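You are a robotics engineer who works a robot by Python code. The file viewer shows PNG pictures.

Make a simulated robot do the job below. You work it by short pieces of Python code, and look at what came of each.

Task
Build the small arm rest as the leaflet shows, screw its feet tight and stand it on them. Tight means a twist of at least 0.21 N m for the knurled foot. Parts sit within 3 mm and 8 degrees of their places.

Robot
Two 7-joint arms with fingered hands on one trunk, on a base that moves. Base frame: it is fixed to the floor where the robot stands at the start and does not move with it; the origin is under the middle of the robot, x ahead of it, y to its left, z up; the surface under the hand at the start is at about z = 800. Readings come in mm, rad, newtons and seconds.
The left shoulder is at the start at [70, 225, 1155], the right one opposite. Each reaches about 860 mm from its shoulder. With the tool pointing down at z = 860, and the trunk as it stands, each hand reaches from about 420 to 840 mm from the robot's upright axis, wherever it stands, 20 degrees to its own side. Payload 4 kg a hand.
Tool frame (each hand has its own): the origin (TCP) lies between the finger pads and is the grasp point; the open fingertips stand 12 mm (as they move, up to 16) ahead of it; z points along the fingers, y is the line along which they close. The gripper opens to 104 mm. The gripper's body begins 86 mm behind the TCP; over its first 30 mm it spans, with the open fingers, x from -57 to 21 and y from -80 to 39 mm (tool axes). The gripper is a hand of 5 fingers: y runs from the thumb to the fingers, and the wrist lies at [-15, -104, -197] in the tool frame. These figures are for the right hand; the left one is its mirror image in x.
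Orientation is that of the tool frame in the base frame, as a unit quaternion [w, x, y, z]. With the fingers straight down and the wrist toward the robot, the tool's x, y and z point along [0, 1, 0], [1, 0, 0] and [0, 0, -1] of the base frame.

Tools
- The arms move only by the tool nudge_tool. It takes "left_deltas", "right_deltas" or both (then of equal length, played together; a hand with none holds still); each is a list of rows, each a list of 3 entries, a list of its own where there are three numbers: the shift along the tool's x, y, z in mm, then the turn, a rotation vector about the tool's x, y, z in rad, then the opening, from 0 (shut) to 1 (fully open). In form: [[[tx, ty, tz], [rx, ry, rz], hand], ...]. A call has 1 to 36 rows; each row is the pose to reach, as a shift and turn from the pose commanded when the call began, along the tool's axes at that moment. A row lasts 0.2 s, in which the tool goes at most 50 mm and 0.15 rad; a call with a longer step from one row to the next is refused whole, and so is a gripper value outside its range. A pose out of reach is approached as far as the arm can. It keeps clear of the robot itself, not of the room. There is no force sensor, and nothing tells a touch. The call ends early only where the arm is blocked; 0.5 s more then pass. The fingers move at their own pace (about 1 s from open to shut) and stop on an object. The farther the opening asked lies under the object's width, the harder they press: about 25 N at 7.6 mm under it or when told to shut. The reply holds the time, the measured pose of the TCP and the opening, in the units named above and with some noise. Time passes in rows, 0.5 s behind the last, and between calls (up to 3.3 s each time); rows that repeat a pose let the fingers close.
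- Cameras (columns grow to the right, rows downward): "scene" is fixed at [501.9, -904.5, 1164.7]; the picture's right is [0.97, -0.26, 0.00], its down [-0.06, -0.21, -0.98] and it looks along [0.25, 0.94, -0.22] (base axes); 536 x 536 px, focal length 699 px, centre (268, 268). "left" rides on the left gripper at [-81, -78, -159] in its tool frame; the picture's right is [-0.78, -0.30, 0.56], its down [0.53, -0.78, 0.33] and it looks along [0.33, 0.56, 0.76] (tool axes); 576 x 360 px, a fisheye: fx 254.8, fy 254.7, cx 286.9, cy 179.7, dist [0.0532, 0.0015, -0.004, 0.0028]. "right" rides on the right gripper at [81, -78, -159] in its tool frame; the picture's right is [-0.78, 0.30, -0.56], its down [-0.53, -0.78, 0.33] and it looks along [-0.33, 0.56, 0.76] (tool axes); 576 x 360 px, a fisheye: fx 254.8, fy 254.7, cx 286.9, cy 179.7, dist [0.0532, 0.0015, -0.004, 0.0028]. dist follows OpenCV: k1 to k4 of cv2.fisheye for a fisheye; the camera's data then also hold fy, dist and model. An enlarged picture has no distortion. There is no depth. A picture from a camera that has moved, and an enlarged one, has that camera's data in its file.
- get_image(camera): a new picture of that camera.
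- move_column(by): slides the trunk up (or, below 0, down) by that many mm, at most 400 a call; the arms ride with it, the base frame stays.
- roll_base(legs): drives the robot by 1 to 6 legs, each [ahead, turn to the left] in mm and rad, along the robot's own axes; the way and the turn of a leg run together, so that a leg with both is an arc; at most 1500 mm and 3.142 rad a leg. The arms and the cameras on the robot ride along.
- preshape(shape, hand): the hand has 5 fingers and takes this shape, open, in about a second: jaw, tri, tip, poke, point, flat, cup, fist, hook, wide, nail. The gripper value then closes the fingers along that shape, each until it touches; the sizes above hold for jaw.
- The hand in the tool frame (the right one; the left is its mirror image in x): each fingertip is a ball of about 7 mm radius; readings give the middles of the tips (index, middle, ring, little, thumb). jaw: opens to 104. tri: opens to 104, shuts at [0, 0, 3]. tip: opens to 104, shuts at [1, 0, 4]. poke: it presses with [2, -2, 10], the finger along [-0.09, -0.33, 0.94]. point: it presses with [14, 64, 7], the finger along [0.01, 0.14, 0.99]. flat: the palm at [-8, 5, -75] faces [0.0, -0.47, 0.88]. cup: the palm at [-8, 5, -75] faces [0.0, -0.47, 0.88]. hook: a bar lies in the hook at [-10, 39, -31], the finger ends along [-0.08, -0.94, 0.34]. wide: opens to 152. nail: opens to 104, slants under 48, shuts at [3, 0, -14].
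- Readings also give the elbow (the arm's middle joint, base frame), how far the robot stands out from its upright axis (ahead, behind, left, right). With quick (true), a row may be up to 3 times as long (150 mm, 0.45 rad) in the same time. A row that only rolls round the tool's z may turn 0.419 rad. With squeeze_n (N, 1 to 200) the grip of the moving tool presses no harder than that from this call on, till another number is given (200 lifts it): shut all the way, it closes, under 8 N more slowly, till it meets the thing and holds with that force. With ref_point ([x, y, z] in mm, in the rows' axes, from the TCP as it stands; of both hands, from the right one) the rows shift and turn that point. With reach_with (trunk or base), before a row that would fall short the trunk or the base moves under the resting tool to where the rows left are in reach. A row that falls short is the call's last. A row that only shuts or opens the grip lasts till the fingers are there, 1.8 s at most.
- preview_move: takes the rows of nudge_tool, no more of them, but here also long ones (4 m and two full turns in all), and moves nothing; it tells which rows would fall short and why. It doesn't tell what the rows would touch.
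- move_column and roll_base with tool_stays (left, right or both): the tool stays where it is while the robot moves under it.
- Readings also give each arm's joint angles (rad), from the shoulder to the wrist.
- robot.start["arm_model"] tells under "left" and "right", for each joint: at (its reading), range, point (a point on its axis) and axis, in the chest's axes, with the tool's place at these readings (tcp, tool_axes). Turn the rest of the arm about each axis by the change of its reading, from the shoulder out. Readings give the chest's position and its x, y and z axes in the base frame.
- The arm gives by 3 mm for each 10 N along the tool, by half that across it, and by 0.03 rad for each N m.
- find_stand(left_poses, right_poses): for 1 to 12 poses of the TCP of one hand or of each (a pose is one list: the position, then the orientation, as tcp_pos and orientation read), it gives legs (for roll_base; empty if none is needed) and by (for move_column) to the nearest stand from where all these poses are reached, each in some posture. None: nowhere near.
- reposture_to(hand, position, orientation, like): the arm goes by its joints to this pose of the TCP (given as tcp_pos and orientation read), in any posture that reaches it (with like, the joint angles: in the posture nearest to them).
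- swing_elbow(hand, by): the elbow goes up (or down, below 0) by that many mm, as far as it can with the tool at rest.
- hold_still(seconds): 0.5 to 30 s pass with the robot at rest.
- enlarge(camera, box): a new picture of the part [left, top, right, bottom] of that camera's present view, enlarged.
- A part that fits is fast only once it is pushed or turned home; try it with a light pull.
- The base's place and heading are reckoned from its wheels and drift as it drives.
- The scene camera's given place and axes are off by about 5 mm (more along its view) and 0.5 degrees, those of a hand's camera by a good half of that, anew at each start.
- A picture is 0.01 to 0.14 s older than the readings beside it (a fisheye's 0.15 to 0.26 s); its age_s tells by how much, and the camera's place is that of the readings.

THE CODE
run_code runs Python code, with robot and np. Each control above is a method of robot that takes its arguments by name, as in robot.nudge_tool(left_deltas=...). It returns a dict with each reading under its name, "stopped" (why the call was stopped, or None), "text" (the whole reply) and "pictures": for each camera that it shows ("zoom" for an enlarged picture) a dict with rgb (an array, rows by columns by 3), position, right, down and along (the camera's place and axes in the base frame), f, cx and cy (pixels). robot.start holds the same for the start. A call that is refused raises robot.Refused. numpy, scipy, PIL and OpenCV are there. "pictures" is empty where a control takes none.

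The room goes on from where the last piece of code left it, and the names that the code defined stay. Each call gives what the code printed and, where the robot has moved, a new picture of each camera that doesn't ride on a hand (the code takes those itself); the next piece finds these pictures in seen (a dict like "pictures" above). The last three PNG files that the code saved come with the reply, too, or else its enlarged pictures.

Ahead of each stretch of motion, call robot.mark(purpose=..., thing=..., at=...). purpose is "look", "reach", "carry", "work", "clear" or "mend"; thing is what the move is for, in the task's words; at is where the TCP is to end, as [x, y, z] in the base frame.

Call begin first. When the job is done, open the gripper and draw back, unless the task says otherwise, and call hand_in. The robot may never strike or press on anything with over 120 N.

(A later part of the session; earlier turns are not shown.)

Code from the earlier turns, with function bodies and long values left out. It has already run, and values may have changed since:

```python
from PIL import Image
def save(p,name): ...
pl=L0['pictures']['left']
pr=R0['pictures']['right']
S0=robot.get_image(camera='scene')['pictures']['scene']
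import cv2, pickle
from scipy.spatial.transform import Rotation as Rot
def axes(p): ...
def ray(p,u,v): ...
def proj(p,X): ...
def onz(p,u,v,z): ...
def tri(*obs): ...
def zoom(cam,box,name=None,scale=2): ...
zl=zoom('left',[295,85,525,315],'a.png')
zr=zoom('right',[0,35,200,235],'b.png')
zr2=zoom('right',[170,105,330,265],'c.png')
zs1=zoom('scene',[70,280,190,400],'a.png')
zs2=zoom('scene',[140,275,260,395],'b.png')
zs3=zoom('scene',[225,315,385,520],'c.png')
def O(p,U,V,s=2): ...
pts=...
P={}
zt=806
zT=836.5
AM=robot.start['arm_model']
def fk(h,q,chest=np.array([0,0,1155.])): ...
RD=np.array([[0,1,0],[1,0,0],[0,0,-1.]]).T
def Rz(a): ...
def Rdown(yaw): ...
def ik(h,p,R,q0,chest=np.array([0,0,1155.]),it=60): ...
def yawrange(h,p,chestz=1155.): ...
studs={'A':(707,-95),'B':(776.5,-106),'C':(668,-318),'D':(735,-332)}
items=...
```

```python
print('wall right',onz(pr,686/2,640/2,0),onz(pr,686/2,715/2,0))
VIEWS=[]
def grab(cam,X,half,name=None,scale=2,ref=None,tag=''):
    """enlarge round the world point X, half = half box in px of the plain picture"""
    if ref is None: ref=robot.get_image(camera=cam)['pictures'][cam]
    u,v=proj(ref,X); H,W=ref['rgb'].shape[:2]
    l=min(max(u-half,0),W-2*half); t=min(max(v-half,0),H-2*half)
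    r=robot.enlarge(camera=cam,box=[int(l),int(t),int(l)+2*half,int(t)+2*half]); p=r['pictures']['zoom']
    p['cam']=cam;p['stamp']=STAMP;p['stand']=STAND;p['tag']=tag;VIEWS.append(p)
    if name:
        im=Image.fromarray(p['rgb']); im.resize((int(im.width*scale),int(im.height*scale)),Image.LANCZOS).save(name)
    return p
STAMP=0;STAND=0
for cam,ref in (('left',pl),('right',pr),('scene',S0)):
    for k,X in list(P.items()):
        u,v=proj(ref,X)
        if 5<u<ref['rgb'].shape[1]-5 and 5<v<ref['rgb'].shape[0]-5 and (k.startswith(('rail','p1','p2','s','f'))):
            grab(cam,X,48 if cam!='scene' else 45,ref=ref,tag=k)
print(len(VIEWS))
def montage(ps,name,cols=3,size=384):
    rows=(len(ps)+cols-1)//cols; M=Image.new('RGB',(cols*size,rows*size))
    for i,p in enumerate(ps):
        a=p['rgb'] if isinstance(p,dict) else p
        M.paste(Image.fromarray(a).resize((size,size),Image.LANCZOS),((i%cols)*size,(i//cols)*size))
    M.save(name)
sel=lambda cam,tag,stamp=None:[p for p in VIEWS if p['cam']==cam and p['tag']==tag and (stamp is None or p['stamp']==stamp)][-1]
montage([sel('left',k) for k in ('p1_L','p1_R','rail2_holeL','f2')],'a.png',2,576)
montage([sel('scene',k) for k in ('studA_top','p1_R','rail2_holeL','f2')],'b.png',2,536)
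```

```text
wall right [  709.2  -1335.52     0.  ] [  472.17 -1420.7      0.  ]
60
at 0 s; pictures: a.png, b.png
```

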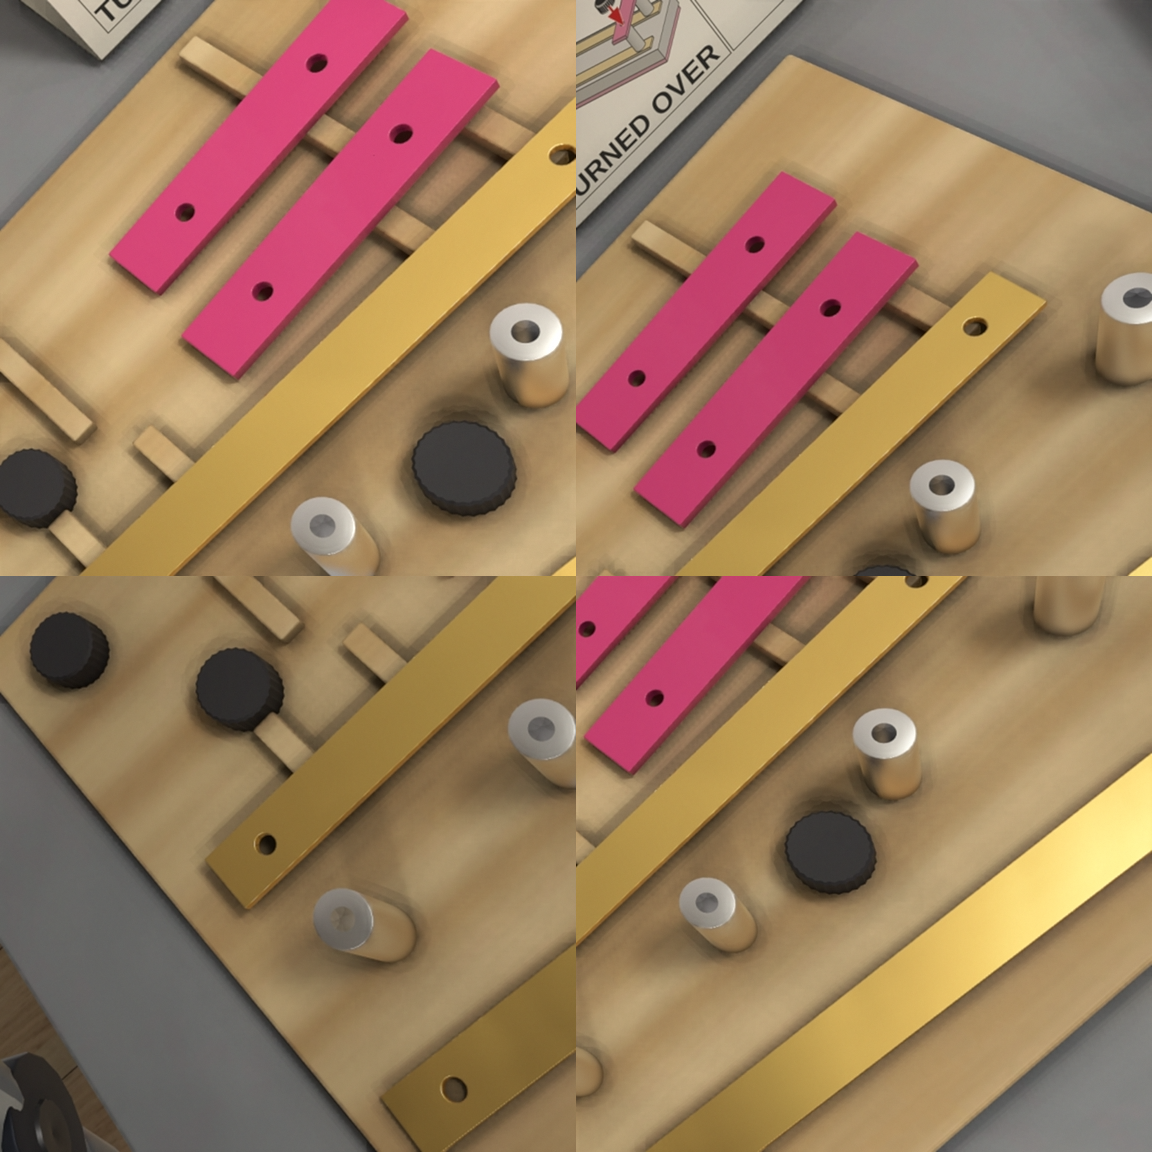

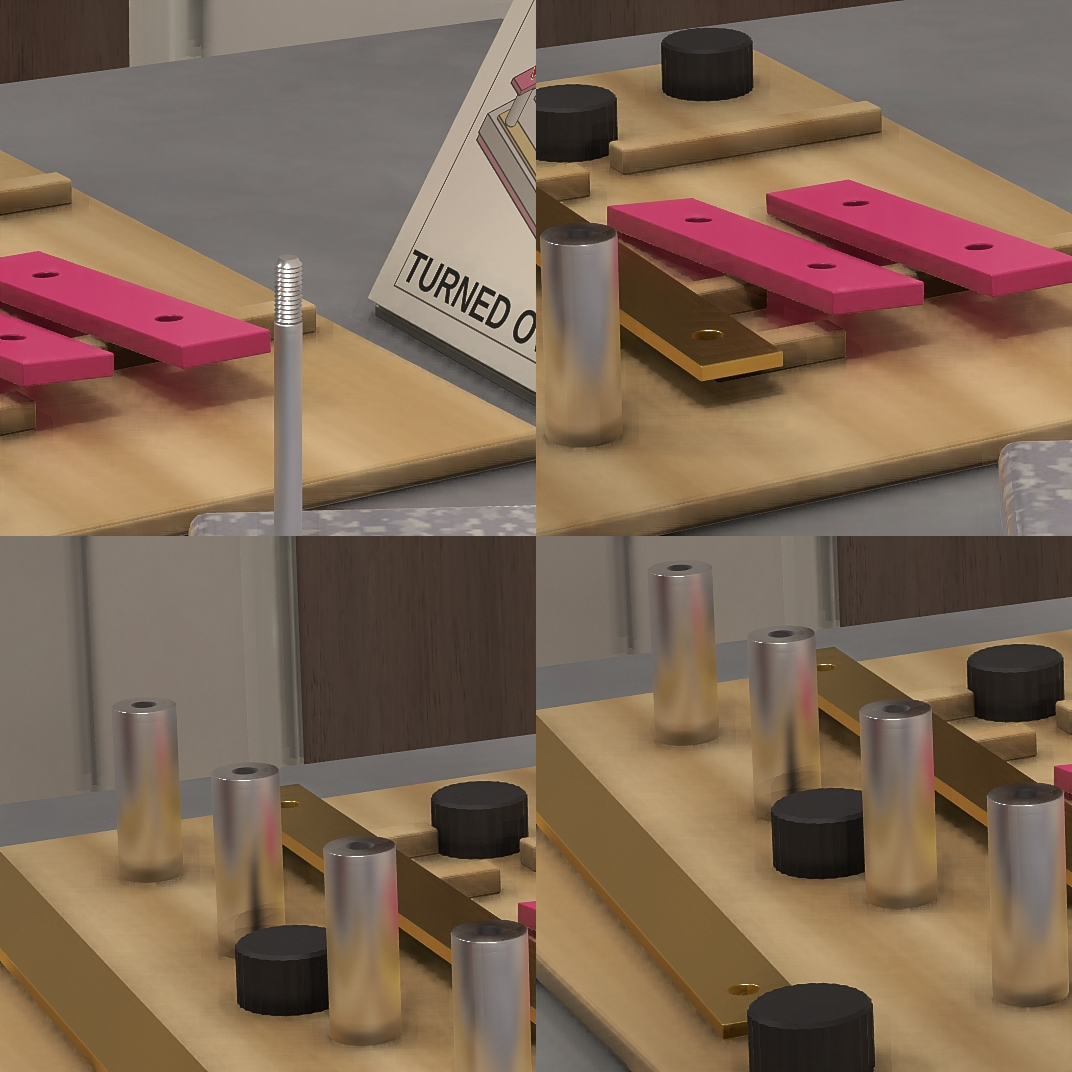

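```python
robot.mark(purpose='reach',thing='arm rest parts (working stand at the table)',at=[688,86,1117])
a=np.arctan2(-160,150)
r=robot.roll_base(legs=[[0,a],[219,0],[0,-a]])
print(r['text'])
LAST=r
STAMP=1;STAND=1
pl=robot.get_image(camera='left')['pictures']['left']; pr=robot.get_image(camera='right')['pictures']['right']
Image.fromarray(pl['rgb']).resize((1152,720),Image.LANCZOS).save('a.png')
Image.fromarray(pr['rgb']).resize((1152,720),Image.LANCZOS).save('b.png')
```

```text
time_s: 6.1
left_tcp_pos: [684.0, 92.3, 1116.4]
left_orientation: [0.0, 0.704, 0.711, 0.0]
left_grip_width: 103.7
left_shape: jaw
left_fingertips: [[-6.4, 58.0, 2.5], [11.1, 59.2, 4.2], [27.3, 58.9, -0.6], [42.8, 56.5, -19.5], [-0.2, -59.1, 2.2]]
left_joint angles: [1.204, 0.688, -0.497, 1.929, 0.932, -2.011, 0.679]
left_elbow: [465.8, 274.5, 1076.6]
right_tcp_pos: [710.3, -306.7, 1070.6]
right_orientation: [0.0, 0.704, 0.71, 0.0]
right_grip_width: 103.6
right_shape: jaw
right_fingertips: [[6.0, 58.0, 2.8], [-11.2, 58.9, 3.5], [-28.4, 59.2, -0.4], [-43.1, 56.6, -19.4], [-0.6, -58.9, 1.7]]
right_joint angles: [1.138, 0.44, -0.597, 1.897, 0.689, -2.011, 0.752]
right_elbow: [503.5, -507.7, 1044.1]
trunk travel left (down, up): [-650.0, 290.0]
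robot x, y, heading: [146.7, -157.0, 0.011]
stands out: [636.0, 270.0, 507.0, 431.0]
chest position: [148.5, -158.9, 1154.7]
chest axes: [[1.0, 0.01, -0.0002], [-0.01, 1.0, 0.0005], [0.0002, -0.0005, 1.0]]
at 6 s; pictures: scene, a.png, b.png
```

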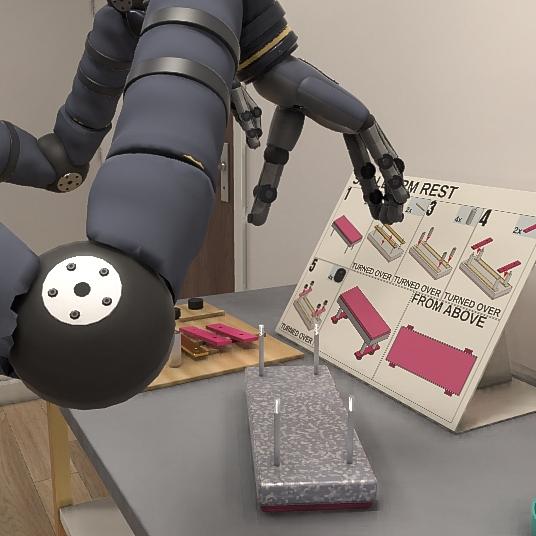

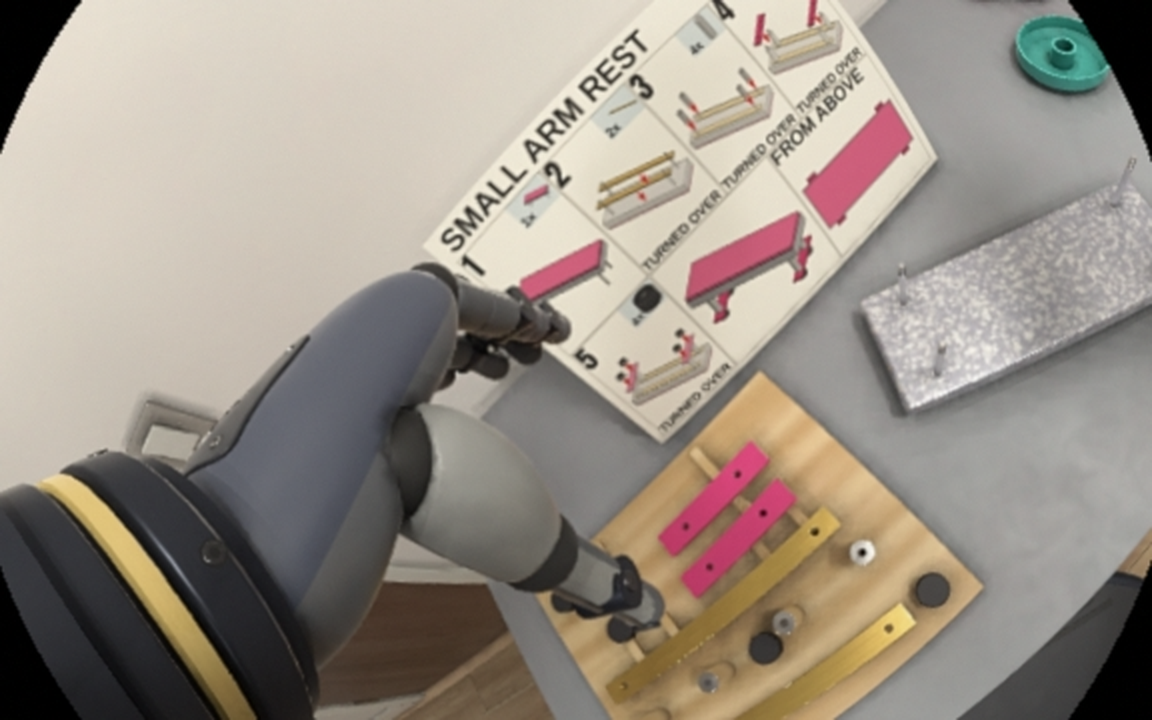

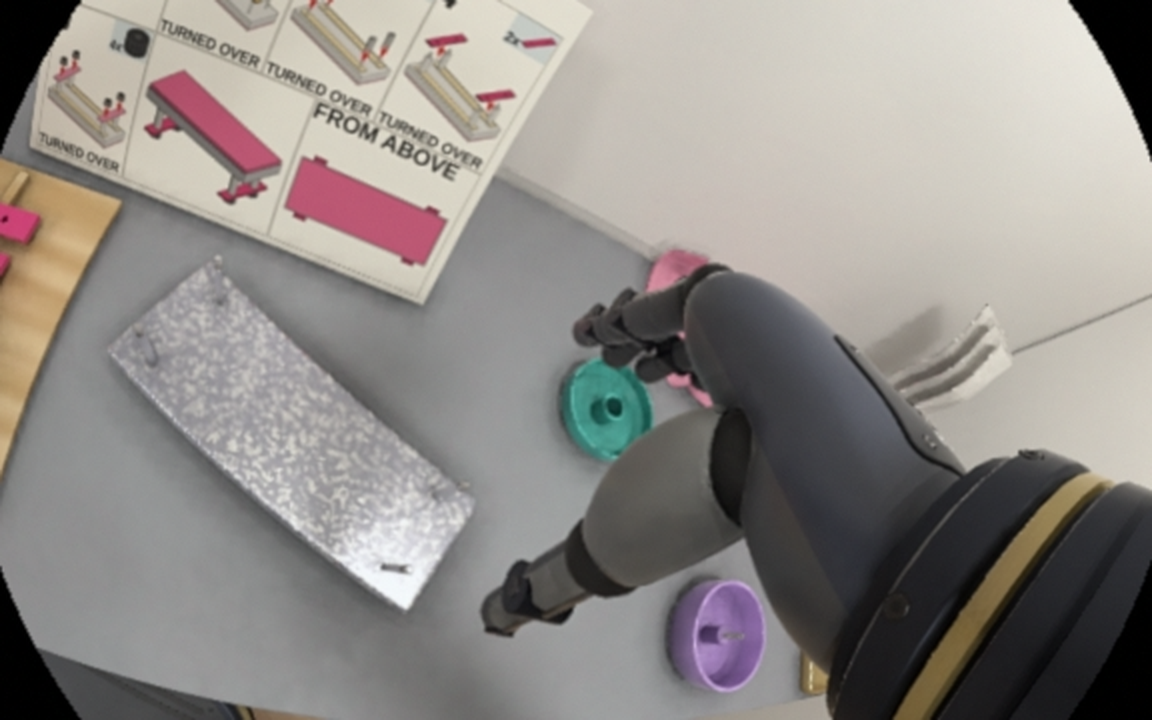

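```python
lib=r'''
CAL={'left':np.zeros(6),'right':np.zeros(6),'scene':np.zeros(6),('stand',0):np.zeros(3)}
def cam(p,C=None):
    C=CAL if C is None else C
    if '_R' not in p: p['_R']=axes(p).T
    R=p['_R']; t=np.array(p['position'],float)
    n=C.get((p['cam'],p['stamp']))
    if n is not None and p['cam']!='scene':
        t=t+n[:3]; R=Rot.from_rotvec(n[3:]).as_matrix()@R
    m=C[p['cam']]; t=t+R@m[:3]; R=R@Rot.from_rotvec(m[3:]).as_matrix()
    b=C.get(('stand',p['stand']))
    if b is not None and p['cam']!='scene':
        Rb=Rot.from_rotvec([0,0,b[2]]).as_matrix(); t=Rb@t+np.array([b[0],b[1],0]); R=Rb@R
    return R,t
def PJ(p,X,Rt=None):
    R,t=cam(p) if Rt is None else Rt
    c=(np.asarray(X,float)-t)@R
    if p.get('model')=='fisheye':
        k=p['dist']; r=np.hypot(c[...,0],c[...,1])+1e-9; th=np.arctan2(r,c[...,2]); td=th*(1+k[0]*th**2+k[1]*th**4+k[2]*th**6+k[3]*th**8)
        return np.stack([p['cx']+p['f']*td*c[...,0]/r,p['cy']+p['fy']*td*c[...,1]/r],-1)
    return np.stack([p['cx']+p['f']*c[...,0]/c[...,2],p['cy']+p['f']*c[...,1]/c[...,2]],-1)
def RAY(p,u,v):
    o,d=ray(p,u,v); R,t=cam(p); return t,R@(p['_R'].T@d)
def ONZ(p,u,v,z):
    o,d=RAY(p,u,v); return o+d*(z-o[2])/d[2]
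def TRI(*obs):
    A=np.zeros((3,3));b=np.zeros(3);rs=[RAY(*o) for o in obs]
    for o,d in rs:
        M=np.eye(3)-np.outer(d,d);A+=M;b+=M@o
    X=np.linalg.solve(A,b)
    return X,np.array([np.linalg.norm(np.cross(X-o,d)) for o,d in rs])
def ortho(p,c,hw,hh,res,ex=(0,-1,0),ey=(-1,0,0)):
    ex=np.array(ex,float);ey=np.array(ey,float)
    W=int(2*hw/res);H=int(2*hh/res)
    a=(np.arange(W)+.5-W/2)*res;b=(np.arange(H)+.5-H/2)*res
    X=np.array(c,float)+a[None,:,None]*ex+b[:,None,None]*ey
    uv=PJ(p,X).astype(np.float32)-.5
    im=cv2.remap(p['rgb'],uv[...,0],uv[...,1],cv2.INTER_CUBIC,borderMode=cv2.BORDER_CONSTANT)
    h,w=p['rgb'].shape[:2]
    ok=(uv[...,0]>1)&(uv[...,0]<w-2)&(uv[...,1]>1)&(uv[...,1]<h-2)
    return im,ok,(lambda U,V:np.array(c,float)+(U-W/2)*res*ex+(V-H/2)*res*ey)
def plain(cm):
    p=robot.get_image(camera=cm)['pictures'][cm]; p['cam']=cm;p['stamp']=STAMP;p['stand']=STAND; return p
def grab(cm,X,half=48,name=None,scale=2,ref=None,tag=''):
    if ref is None: ref=plain(cm)
    u,v=PJ(ref,X); H,W=ref['rgb'].shape[:2]
    l=min(max(u-half,0),W-2*half); t=min(max(v-half,0),H-2*half)
    r=robot.enlarge(camera=cm,box=[int(l),int(t),int(l)+2*half,int(t)+2*half]); p=r['pictures']['zoom']
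    p['cam']=cm;p['stamp']=STAMP;p['stand']=STAND;p['tag']=tag;VIEWS.append(p)
    if name: show(p,name,scale)
    return p
def show(p,name,scale=2):
    im=Image.fromarray(p['rgb'] if isinstance(p,dict) else p); im.resize((int(im.width*scale),int(im.height*scale)),Image.LANCZOS).save(name)
'''
exec(lib)
for p,cm in ((zl,'left'),(zr,'right'),(zr2,'right'),(zs1,'scene'),(zs2,'scene'),(zs3,'scene'),(S0,'scene')):
    p['cam']=cm;p['stamp']=0;p['stand']=0
pl=plain('left');pr=plain('right');ps=plain('scene')
ST={'A':np.array([707,-95,836.5]),'B':np.array([776.5,-106,836.5]),'C':np.array([668,-318,836.5]),'D':np.array([735,-332,836.5])}
for cm,ref in (('left',pl),('right',pr),('scene',ps)):
    for k,X in ST.items(): grab(cm,X+[0,0,35],48,ref=ref,tag=k)
    for i,X in enumerate([(735,-130,836),(722,-212,836),(708,-290,836)]): grab(cm,X,60,ref=ref,tag='top%d'%i)
for k,X in P.items():
    if k.startswith(('rail','p1','p2','s','f','tray')) and not k.startswith('stud'):
        u,v=PJ(pl,X)
        if 5<u<570 and 5<v<355: grab('left',X,48,ref=pl,tag=k)
montage([sel('left',k) for k in 'ABCD'],'a.png',2,576)
montage([sel('right',k) for k in 'ABCD'],'b.png',2,576)
montage([sel('scene',k) for k in 'ABCD'],'c.png',2,536)
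```

```text
at 6 s; pictures: a.png, b.png, c.png
```

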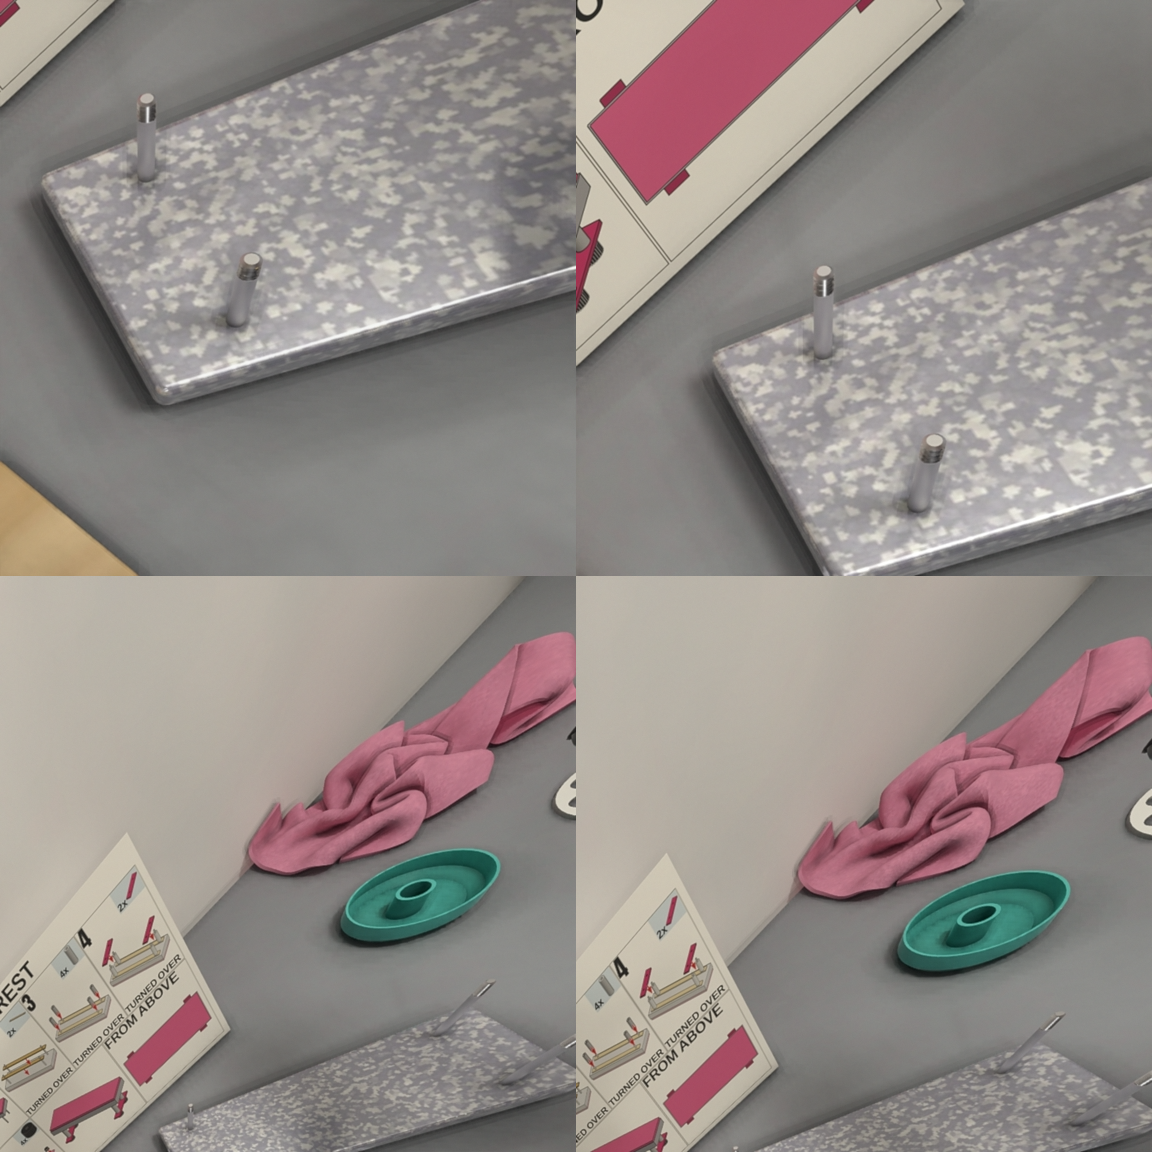

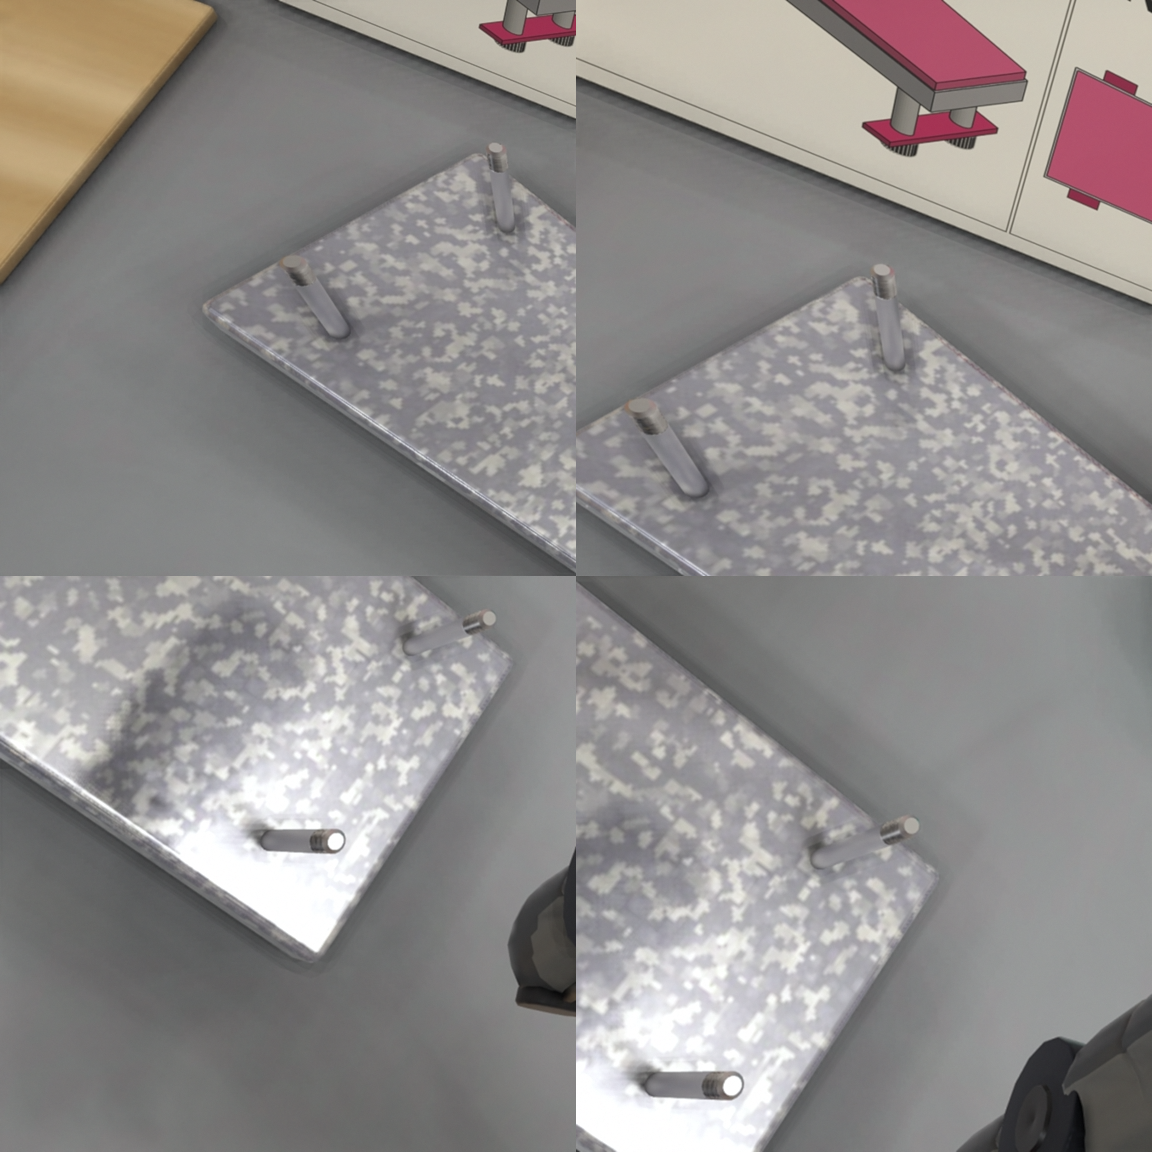

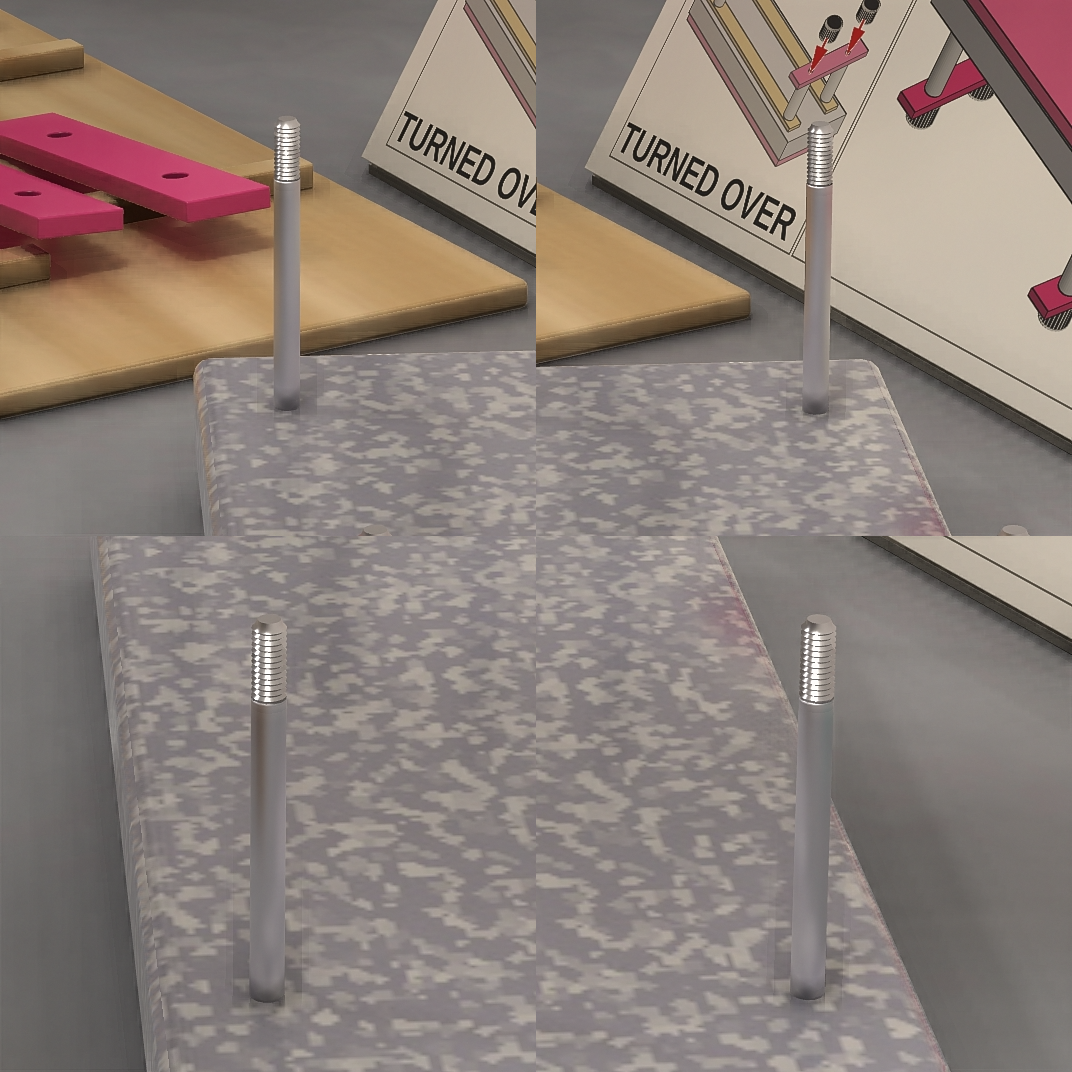

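```python
lib2=r'''
from scipy.sparse import lil_matrix
def gray(im):
    g=cv2.cvtColor(im,cv2.COLOR_RGB2GRAY).astype(np.float32)
    g=cv2.GaussianBlur(g,(0,0),1.2); h=g-cv2.GaussianBlur(g,(0,0),10)
    return h/np.sqrt(cv2.GaussianBlur(h*h,(0,0),14)+4)
def ncc(T,I):
    s=cv2.matchTemplate(I,T,cv2.TM_CCOEFF_NORMED); _,m,_,(x,y)=cv2.minMaxLoc(s)
    if x in(0,s.shape[1]-1) or y in(0,s.shape[0]-1): return None
    f=lambda a,b,c:(a-c)/(2*(a-2*b+c))
    return x+f(*s[y,x-1:x+2])-(s.shape[1]-1)/2,y+f(*s[y-1:y+2,x])-(s.shape[0]-1)/2,m
def bundle(OBS,PTS,ZG,verbose=True,ns=0.5,nr=0.0012,fixcal=False):
    # OBS: (p,u,v,name,sigma px); ZG: name-> z group; names 'X@top' share xy with 'X@bot'
    keys=[];x0=[];sig=[];idx={}
    def add(k,v,s):
        idx[k]=slice(len(x0),len(x0)+len(v)); x0.extend(v); sig.extend(s)
    SC=np.array([1,1,1,1e-3,1e-3,1e-3])
    for c in ('left','right'): add(c,CAL[c]/SC,[2,2,2,3.5,3.5,3.5])
    add('scene',CAL['scene']/SC,[7,7,9,12,12,12])
    for s in {o[0]['stand'] for o in OBS if o[0]['cam']!='scene'}-{REFSTAND}:
        add(('stand',s),CAL.get(('stand',s),np.zeros(3))/SC[[0,1,3]],[6,6,12])
    for k in {(o[0]['cam'],o[0]['stamp']) for o in OBS if o[0]['cam']!='scene'}:
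        add(k,CAL.get(k,np.zeros(6))/SC,[ns]*3+[nr*1e3]*3)
    ncal=len(x0); calkeys=list(idx)
    names=sorted({o[3] for o in OBS})
    for n in names:
        b=n.split('@')[0]
        if ('xy',b) not in idx: add(('xy',b),PTS[n][:2],[0,0])
        g=ZG.get(n,n)
        if ('z',g) not in idx: add(('z',g),[PTS[n][2]],[0])
    x0=np.array(x0,float);sig=np.array(sig[:ncal],float)
    pi={n:np.r_[np.arange(len(x0))[idx[('xy',n.split('@')[0])]],idx[('z',ZG.get(n,n))].start] for n in names}
    groups={}
    for o in OBS: groups.setdefault(id(o[0]),[]).append(o)
    G=[(g[0][0],np.array([o[1:3] for o in g]),np.array([pi[o[3]] for o in g]),np.array([o[4] for o in g]),g) for g in groups.values()]
    def mk(x): return {k:x[idx[k]]*(SC if idx[k].stop-idx[k].start==6 else SC[[0,1,3]]) for k in calkeys}
    def res(x):
        C=mk(x); out=[x[:ncal]/sig]
        for p,uv,I,s,_ in G: out.append(((PJ(p,x[I],cam(p,C))-uv)/s[:,None]).ravel())
        return np.concatenate(out)
    m=ncal+2*len(OBS); S=lil_matrix((m,len(x0)),dtype=int)
    for i in range(ncal): S[i,i]=1
    r=ncal
    for p,uv,I,s,_ in G:
        cols=[j for k in (p['cam'],(p['cam'],p['stamp']),('stand',p['stand'])) if k in idx for j in range(idx[k].start,idx[k].stop)]
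        for ii in I:
            for rr in (r,r+1):
                for j in cols+list(ii): S[rr,j]=1
            r+=2
    from scipy.optimize._numdiff import approx_derivative,group_columns
    S=S.tocsr(); gc=group_columns(S); x=x0.copy()
    import scipy.sparse as sp
    for it in range(8):
        f=res(x); J=approx_derivative(res,x,method='2-point',abs_step=1e-4,sparsity=(S,gc),f0=f)
        w=np.ones(m); w[ncal:]=1/np.sqrt(1+(f[ncal:]/(2 if it>1 else 50))**2)
        Jw=sp.diags(w)@J; H=(Jw.T@Jw).toarray()+1e-6*np.eye(len(x))
        x-=np.linalg.solve(H,Jw.T@(w*f))
    f=res(x); cov=np.sqrt(np.diag(np.linalg.inv(H)))
    CAL.update(mk(x))
    for n in names: PTS[n]=x[pi[n]]
    if verbose:
        for k in calkeys:
            if not(isinstance(k,tuple) and k[0]!='stand') or verbose>1: print(k,x[idx[k]],'+-',cov[idx[k]])
        print('rms',np.sqrt(np.mean(f[ncal:]**2)),len(OBS))
        r=ncal;bad=[]
        for p,uv,I,s,g in G:
            for o in g:
                e=np.hypot(*f[r:r+2]); r+=2
                if e>3.5: bad.append((p['cam'],p['stamp'],o[3],round(e,1)))
        print('outliers',len(bad),bad[:15])
'''
exec(lib2)
REFSTAND=1
OBS=[];PTS={};ZG={}
def ob(p,u,v,n,s=1.0,X=None):
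    OBS.append((p,u,v,n,s))
    if X is not None and n not in PTS: PTS[n]=np.array(X,float)
for k,X in ST.items(): PTS[k+'@top']=X+[0,0,68]; ZG[k+'@top']='stud'; PTS[k+'@bot']=X.copy(); ZG[k+'@bot']='top'
for cm,t,n,u,v in [('left','A','A',251,260),('left','A','B',147,100),('left','B','B',248,272),('left','B','A',358,441),
 ('right','A','A',292,262),('right','A','B',496,149),('right','B','A',65,406),('right','B','B',306,270),('right','C','C',336,264),('right','C','D',488,42),('right','D','D',335,248),('right','D','C',157,509),
 ('scene','A','A',287.5,119),('scene','B','B',284,119),('scene','C','C',269,84),('scene','D','D',282,83)]:
    ob(sel(cm,t,1),u,v,n+'@top',0.8)
for t,u,v in [('A',287,406),('B',280,409),('C',267.5,458),('D',271.5,457)]: ob(sel('scene',t,1),u,v,t+'@bot',1.2)
ob(zr2,407/2,300/2,'A@top',.8);ob(zr2,571/2,140/2,'B@top',.8)
for k,o in pts.items():
    if k.startswith('stud'): continue
    for p,u,v in o: ob(p,u,v,k,0.7 if not k.startswith(('f','tray')) else 1.5,P[k])
for k in ('s1','s2','s3','s4'): ZG[k]='sleeve'
for k in ('f1','f2','f3','f4'): ZG[k]='foot'
for k in ('rail1','rail2'): ZG[k+'_holeL']=k;ZG[k+'_holeR']=k
for k in ('c1','c2','c3'): ZG['tray_'+k]='tray'
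bundle(OBS,PTS,ZG,2)
for k,v in PTS.items(): print(k,v)
zt=PTS['A@bot'][2]
ims=[ortho(p,(722,-212,zt),170,95,0.3)[0] for p in (sel('left','top0',1),sel('right','top1',1),sel('scene','top1',1))]
Image.fromarray(np.vstack(ims)).save('a.png')
```

```text
left [-0.04  1.7   0.74 -3.64 -0.19  0.88] +- [1.76 1.65 1.51 2.75 2.98 2.7 ]
right [ 1.98 -0.04  0.02 -0.36  1.45  3.72] +- [1.61 1.61 1.54 2.64 2.55 2.42]
scene [  2.17  -1.05   7.64  -4.87 -10.66  -3.77] +- [2.66 2.65 6.34 1.01 2.71 1.36]
('stand', 0) [-1.49 -1.27  6.87] +- [1.52 2.2  2.26]
('right', 1) [-0.03 -0.21 -0.16 -0.42  0.09 -0.44] +- [0.47 0.47 0.46 1.13 1.14 1.14]
('left', 0) [-0.09 -0.12  0.   -0.27  0.33 -0.06] +- [0.47 0.47 0.48 1.12 1.1  1.15]
('left', 1) [ 0.03  0.2  -0.07  0.48  0.03  0.23] +- [0.47 0.47 0.49 1.14 1.12 1.16]
('right', 0) [ 0.08  0.11  0.23  0.52 -0.3   0.02] +- [0.47 0.47 0.46 1.1  1.11 1.14]
rms 0.5205174085593135 76
outliers 1 [('scene', 1, 'B@top', np.float64(4.6))]
A@top [704.55 -91.   903.85]
A@bot [704.55 -91.   835.84]
B@top [ 772.81 -103.29  903.85]
B@bot [ 772.81 -103.29  835.84]
C@top [ 664.17 -315.63  903.85]
C@bot [ 664.17 -315.63  835.84]
D@top [ 732.56 -327.76  903.85]
D@bot [ 732.56 -327.76  835.84]
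rail1_holeL [492.4  264.16 816.12]
rail1_holeR [544.3   41.92 816.12]
rail2_holeL [580.91 281.   824.15]
rail2_holeR [644.15  61.96 824.15]
p1_L [656.34 160.23 821.66]
p1_R [678.26  94.79 828.21]
p2_L [700.25 167.15 820.78]
p2_R [720.43 100.9  827.98]
s1 [610.28  32.96 861.62]
s2 [587.12 108.7  861.62]
s3 [563.97 184.61 861.62]
s4 [540.84 260.31 861.62]
f1 [556.71  -2.75 827.29]
f2 [571.17 141.81 827.29]
f3 [634.4  265.94 827.29]
f4 [682.42 318.25 827.29]
tray_c1 [537.9  -40.81 810.66]
tray_c2 [801.79  39.39 810.66]
tray_c3 [704.01 360.13 810.66]
at 6 s; pictures: a.png
```

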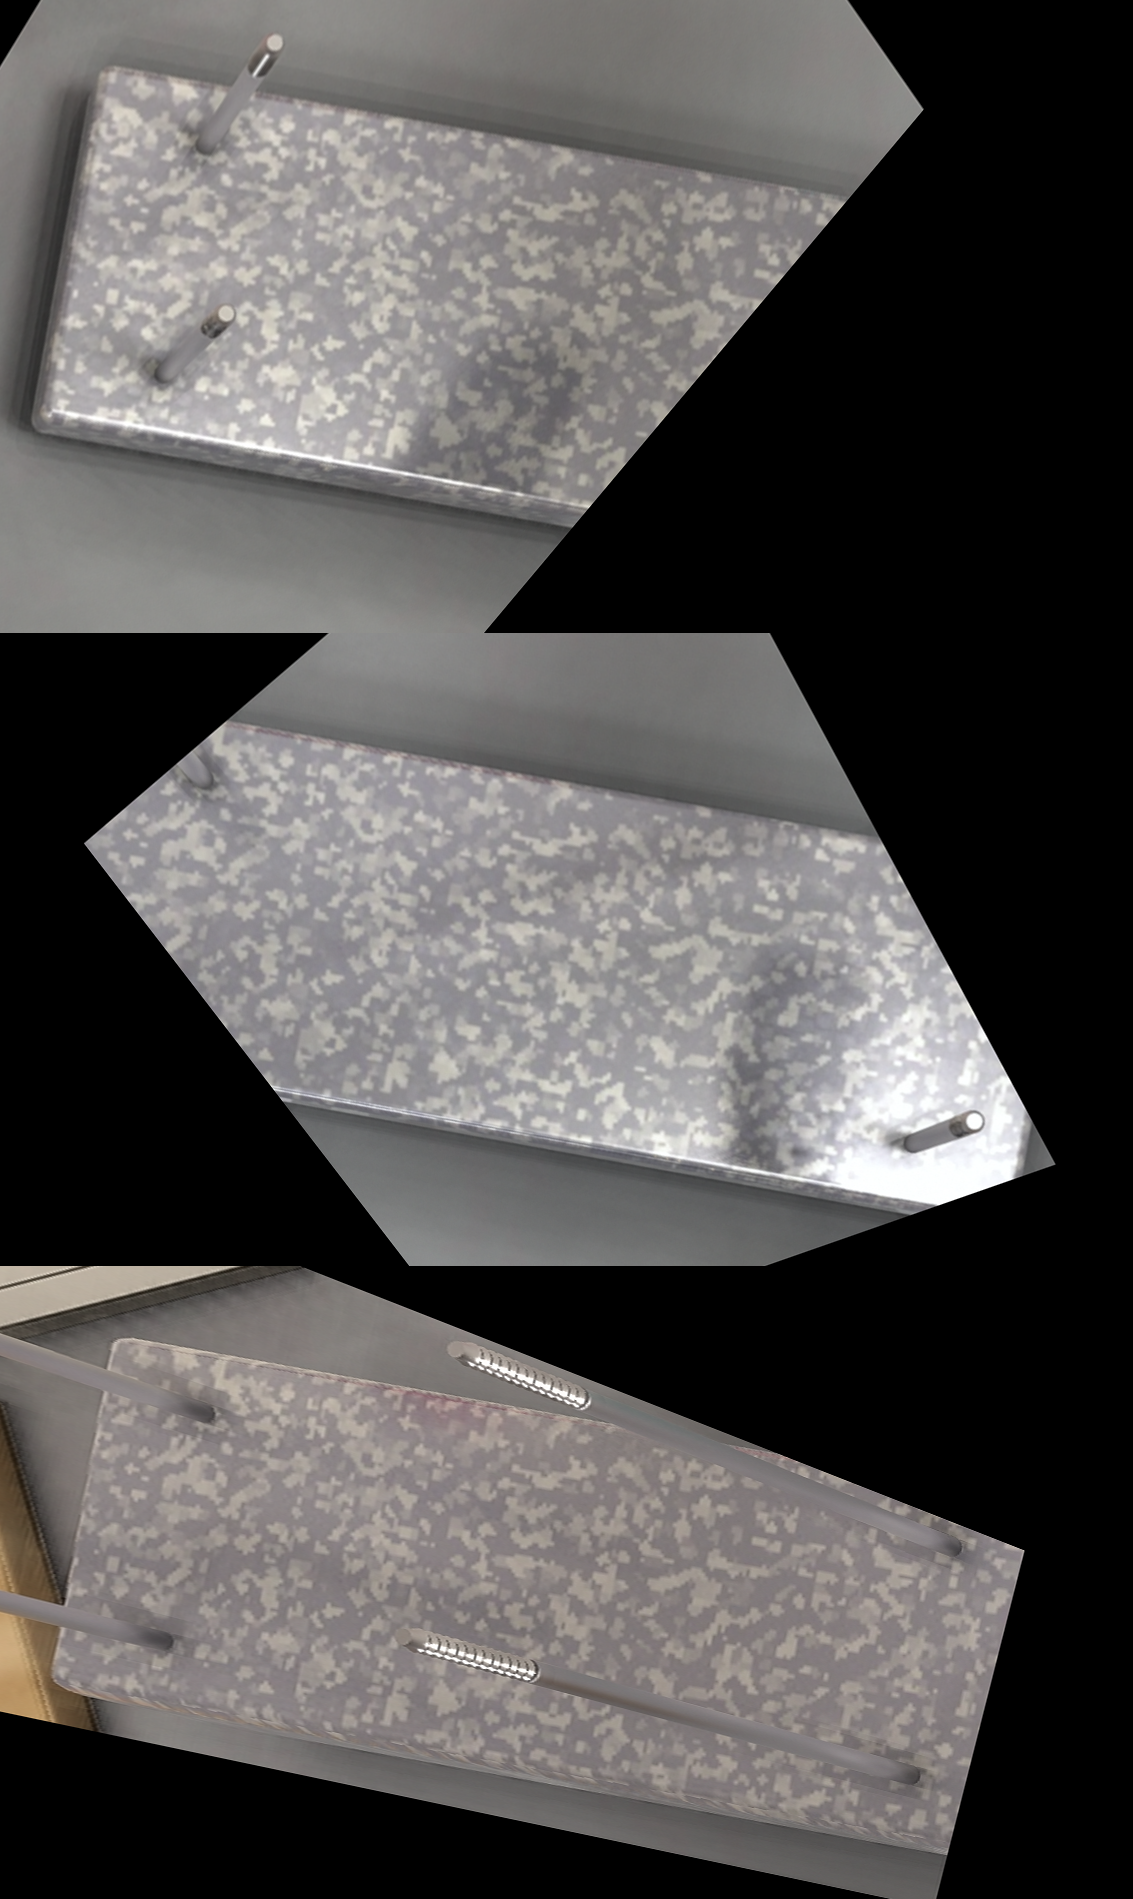

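```python
lib3=r'''
REFP={}
def match(n,p,half=7.,srch=4.,res=0.2,minc=0.6):
    X=PTS[n]; rp,ru,rv=REFP[n]
    Xr=ONZ(rp,ru,rv,X[2])
    h,w=p['rgb'].shape[:2]; u,v=PJ(p,X)
    if not(0<u<w and 0<v<h): return None
    T,ok,_=ortho(rp,Xr,half+4,half+4,res); I,ok2,f=ortho(p,X,half+srch+4,half+srch+4,res)
    b=int(4/res)
    if ok2[b:-b,b:-b].mean()<0.999 or ok[b:-b,b:-b].mean()<0.999: return None
    m=ncc(gray(T)[b:-b,b:-b],gray(I)[b:-b,b:-b])
    if m is None or m[2]<minc: return None
    u,v=PJ(p,f(I.shape[1]/2+m[0],I.shape[0]/2+m[1]))
    return u,v,m[2]
def track(names,views,sig=0.6,**k):
    c=0
    for n in names:
        done={(o[0]['cam'],o[0]['stamp'] if o[0]['cam']!='scene' else 0) for o in OBS if o[3]==n}
        best={}
        for p in views:
            key=(p['cam'],p['stamp'] if p['cam']!='scene' else 0)
            if key in done: continue
            m=match(n,p,**k)
            if m and (key not in best or m[2]>best[key][1][2]): best[key]=(p,m)
        for p,m in best.values(): OBS.append((p,m[0],m[1],n,sig)); c+=1
    return c
'''
exec(lib3)
cen=np.mean([PTS[k+'@bot'] for k in 'ABCD'],0)
ul=(PTS['A@bot']+PTS['B@bot']-PTS['C@bot']-PTS['D@bot']);ul/=np.linalg.norm(ul); un=np.array([ul[1],-ul[0],0])
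SP=[]
for i,a in enumerate([-135,-95,-65,-35,0,35,65,95,135]):
    for j,b in enumerate([-36,-10,10,36]):
        X=cen+a*ul+b*un
        for t in ('top1','top0','top2','A','D'):
            p=sel('right',t,1); u,v=PJ(p,X)
            if 60<u<516 and 60<v<516:
                n='sp%d_%d'%(i,j);REFP[n]=(p,u,v);PTS[n]=X;ZG[n]='top';OBS.append((p,u,v,n,0.6));SP.append(n);break
print(len(SP),track(SP,[p for p in VIEWS if p['tag'] in('A','B','C','D','top0','top1','top2','studA_bot','studB_bot','studD_bot')]+[zr2],minc=0.7))
TR=[k for k in P if k.startswith(('rail','p1','p2','s','f')) and not k.startswith('stud')]
def tile(ps,n,half=12,res=0.1):
    return ortho(ps,PTS[n],half,half,res)[0]
bundle(OBS,PTS,ZG,2)
row=[]
for n in TR:
    for cm,st in (('left',0),('left',1)):
        try: a=tile(sel(cm,n,st),n,half=9.6 if n[0]!='f' else 19.2,res=0.1 if n[0]!='f' else 0.2)
        except IndexError: a=np.zeros((192,192,3),np.uint8)
        a=a.copy(); cv2.drawMarker(a,(96,96),(0,255,0),cv2.MARKER_CROSS,14,1); cv2.putText(a,n+str(st),(2,14),0,0.45,(0,0,255),1);row.append(a)
montage(row,'a.png',6,192)
```

```text
36 130
left [-0.61  0.97  0.42 -6.23 -1.49  3.14] +- [1.7  1.57 1.46 1.9  1.53 2.  ]
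right [ 1.39  0.55  0.29  1.69 -0.12  5.29] +- [1.54 1.5  1.48 1.82 1.46 1.99]
scene [ 1.19 -0.08  7.86 -3.41 -9.87 -4.87] +- [2.47 2.47 5.92 0.56 2.41 0.93]
('stand', 0) [-1.11 -1.54  6.84] +- [1.37 1.6  1.29]
('right', 1) [-0.09 -0.24 -0.05 -0.97 -0.44 -0.2 ] +- [0.46 0.46 0.39 1.03 1.03 1.05]
('left', 0) [-0.11 -0.16  0.06  0.24  0.29  0.09] +- [0.46 0.46 0.44 0.97 1.04 1.04]
('left', 1) [ 0.08  0.23 -0.08  0.32  0.32  0.1 ] +- [0.46 0.46 0.43 0.99 1.04 1.04]
('right', 0) [ 0.1   0.15  0.07  1.39  0.08 -0.15] +- [0.46 0.46 0.39 1.   1.03 1.05]
rms 0.4011811718717919 242
outliers 1 [('scene', 1, 'B@top', np.float64(6.6))]
at 6 s; pictures: a.png
```

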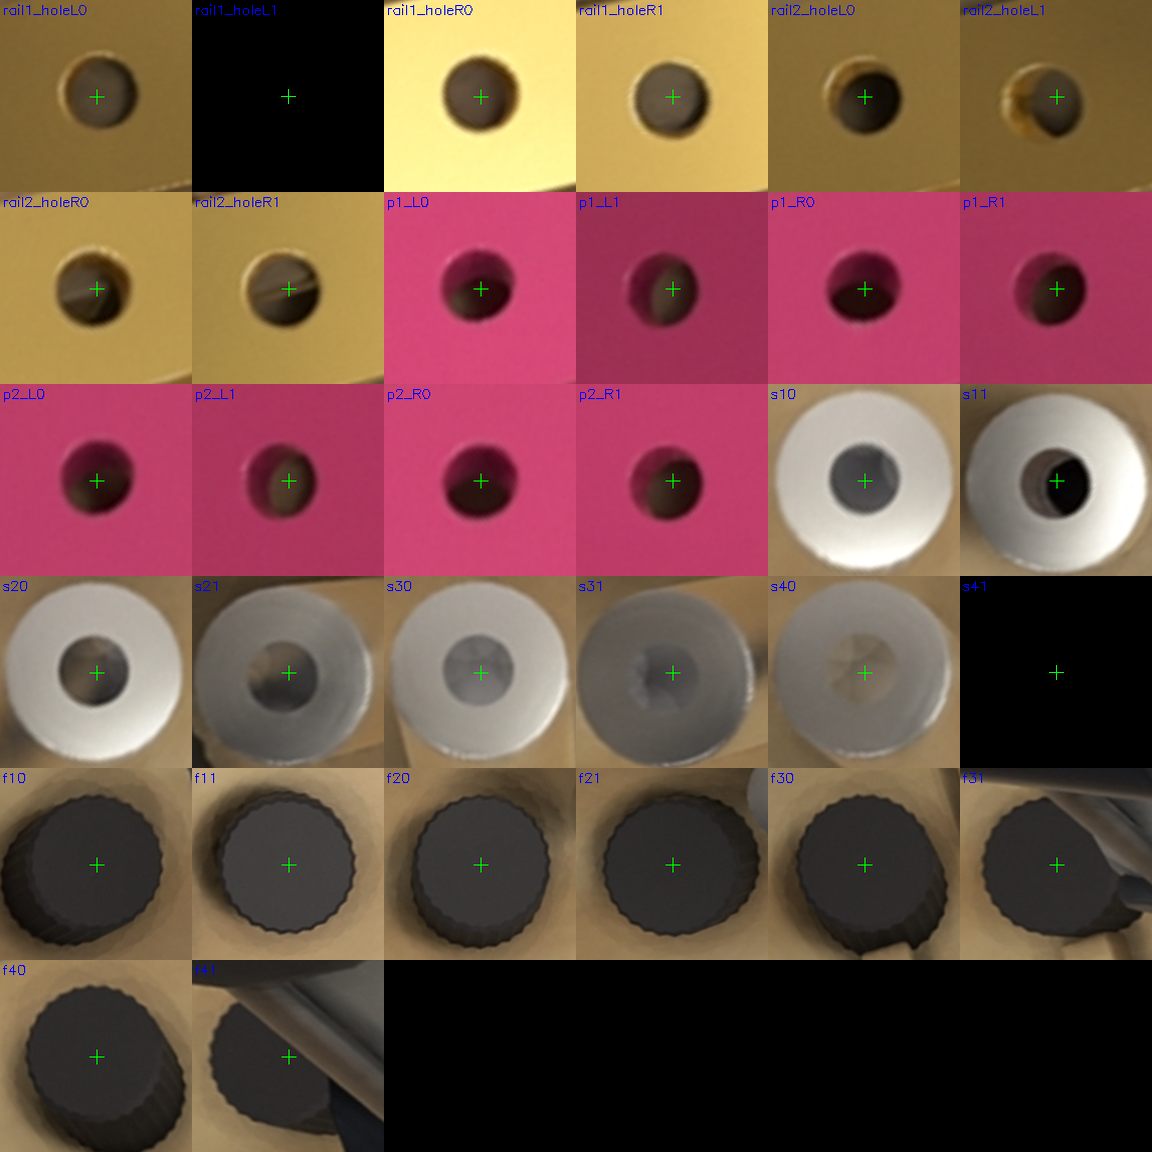

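```python
lib4=r'''
from scipy.ndimage import map_coordinates
def circ(p,X,r,srch=1.5,res=None,dbg=None,ex=(0,-1,0),ey=(-1,0,0),arc=None):
    res=res or max(0.05,r/70); half=r+srch+1.5
    im,ok,f=ortho(p,X,half,half,res,ex,ey); g=cv2.GaussianBlur(im.astype(np.float32),(0,0),0.15/res)
    gx=cv2.Sobel(g,cv2.CV_32F,1,0);gy=cv2.Sobel(g,cv2.CV_32F,0,1)
    n=im.shape[0]; th=np.linspace(0,2*np.pi,72,endpoint=False) if arc is None else np.radians(np.linspace(*arc,50)); c,s=np.cos(th),np.sin(th)
    def score(U,V):
        x=U[...,None]+r/res*c-.5;y=V[...,None]+r/res*s-.5; t=0
        for k in range(3): t=t+(map_coordinates(gx[...,k],[y,x],order=1)*c+map_coordinates(gy[...,k],[y,x],order=1)*s)**2
        return (t**0.3).mean(-1)
    U0=V0=n/2
    for rng,st in ((srch/res,0.12/res),(0.15/res,0.02/res)):
        a=np.arange(-rng,rng+1e-6,st);U,V=np.meshgrid(U0+a,V0+a);S=score(U,V);i=np.unravel_index(S.argmax(),S.shape);U0,V0=U[i],V[i]
    if dbg is not None:
        k=256/n; a=cv2.resize(im,(256,256),interpolation=cv2.INTER_CUBIC)
        for t in np.linspace(0,2*np.pi,24,endpoint=False): cv2.circle(a,(int((U0+r/res*np.cos(t))*k),int((V0+r/res*np.sin(t))*k)),1,(0,255,0),-1)
        dbg.append(a)
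    Xc=f(U0,V0); return PJ(p,Xc),Xc
'''
exec(lib4)
RAD=lambda n: 3.7 if n[0] in 'rp' else (8.9 if n[0]=='s' else 13.4)
OBS[:]=[o for o in OBS if not(o[3] in TR and o[0]['cam']=='left') and not (o[3]=='B@top' and o[0]['cam']=='scene')]
dbg=[]
for n in TR:
    for st in (0,1):
        if (n,st) in (('f3',1),('f4',1),('s4',1),('rail1_holeL',1)): continue
        p=sel('left',n,st); uv,Xc=circ(p,PTS[n],RAD(n),dbg=dbg); OBS.append((p,*uv,n,0.8 if n[0]!='f' else 1.5))
        if st==0: REFP[n]=(p,*uv)
montage(dbg,'a.png',7,160)
bundle(OBS,PTS,ZG,2)
for k,v in PTS.items():
    if not k.startswith('sp'): print(k,v)
im,ok,f=ortho(zl,(640,160,PTS['rail2_holeL'][2]),210,180,0.35)
Image.fromarray(im).save('b.png')
```

```text
left [-0.51  1.21  0.63 -5.34 -0.98  2.63] +- [1.7  1.56 1.44 1.8  1.41 1.95]
right [ 1.67  0.46  0.16  1.65 -0.1   5.18] +- [1.52 1.5  1.48 1.82 1.43 1.97]
scene [  1.52  -0.22   7.91  -3.25 -10.31  -5.1 ] +- [2.46 2.46 5.91 0.54 2.38 0.92]
('stand', 0) [-1.35 -2.37  7.54] +- [1.36 1.54 1.21]
('right', 1) [-0.14 -0.3  -0.05 -1.23 -0.35  0.02] +- [0.46 0.46 0.39 1.02 1.03 1.03]
('left', 0) [-0.16 -0.22  0.37  0.86  0.18  0.25] +- [0.46 0.46 0.41 0.91 1.02 1.03]
('left', 1) [ 0.13  0.3  -0.41 -0.41  0.34 -0.1 ] +- [0.46 0.46 0.4  0.92 1.03 1.03]
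('right', 0) [ 0.15  0.2   0.09  1.64 -0.01 -0.37] +- [0.46 0.46 0.39 0.99 1.03 1.04]
rms 0.28013527895130463 253
outliers 0 []
A@top [704.42 -90.43 903.97]
A@bot [704.42 -90.43 836.28]
B@top [ 772.65 -102.73  903.97]
B@bot [ 772.65 -102.73  836.28]
C@top [ 664.14 -315.06  903.97]
C@bot [ 664.14 -315.06  836.28]
D@top [ 732.52 -327.07  903.97]
D@bot [ 732.52 -327.07  836.28]
rail1_holeL [492.47 264.6  816.57]
rail1_holeR [544.33  42.53 816.57]
rail2_holeL [580.77 282.01 824.62]
rail2_holeR [644.15  62.88 824.62]
p1_L [656.44 161.28 822.23]
p1_R [678.32  95.67 828.78]
p2_L [700.32 167.94 821.54]
p2_R [720.33 101.76 828.6 ]
s1 [610.21  33.52 862.08]
s2 [587.09 109.49 862.08]
s3 [563.96 185.41 862.08]
s4 [540.92 261.32 862.08]
f1 [556.8   -2.18 827.89]
f2 [571.09 142.11 827.89]
f3 [634.51 266.95 827.89]
f4 [682.77 319.95 827.89]
tray_c1 [537.93 -40.12 810.95]
tray_c2 [801.93  40.57 810.95]
tray_c3 [704.15 361.8  810.95]
at 6 s; pictures: a.png, b.png
```

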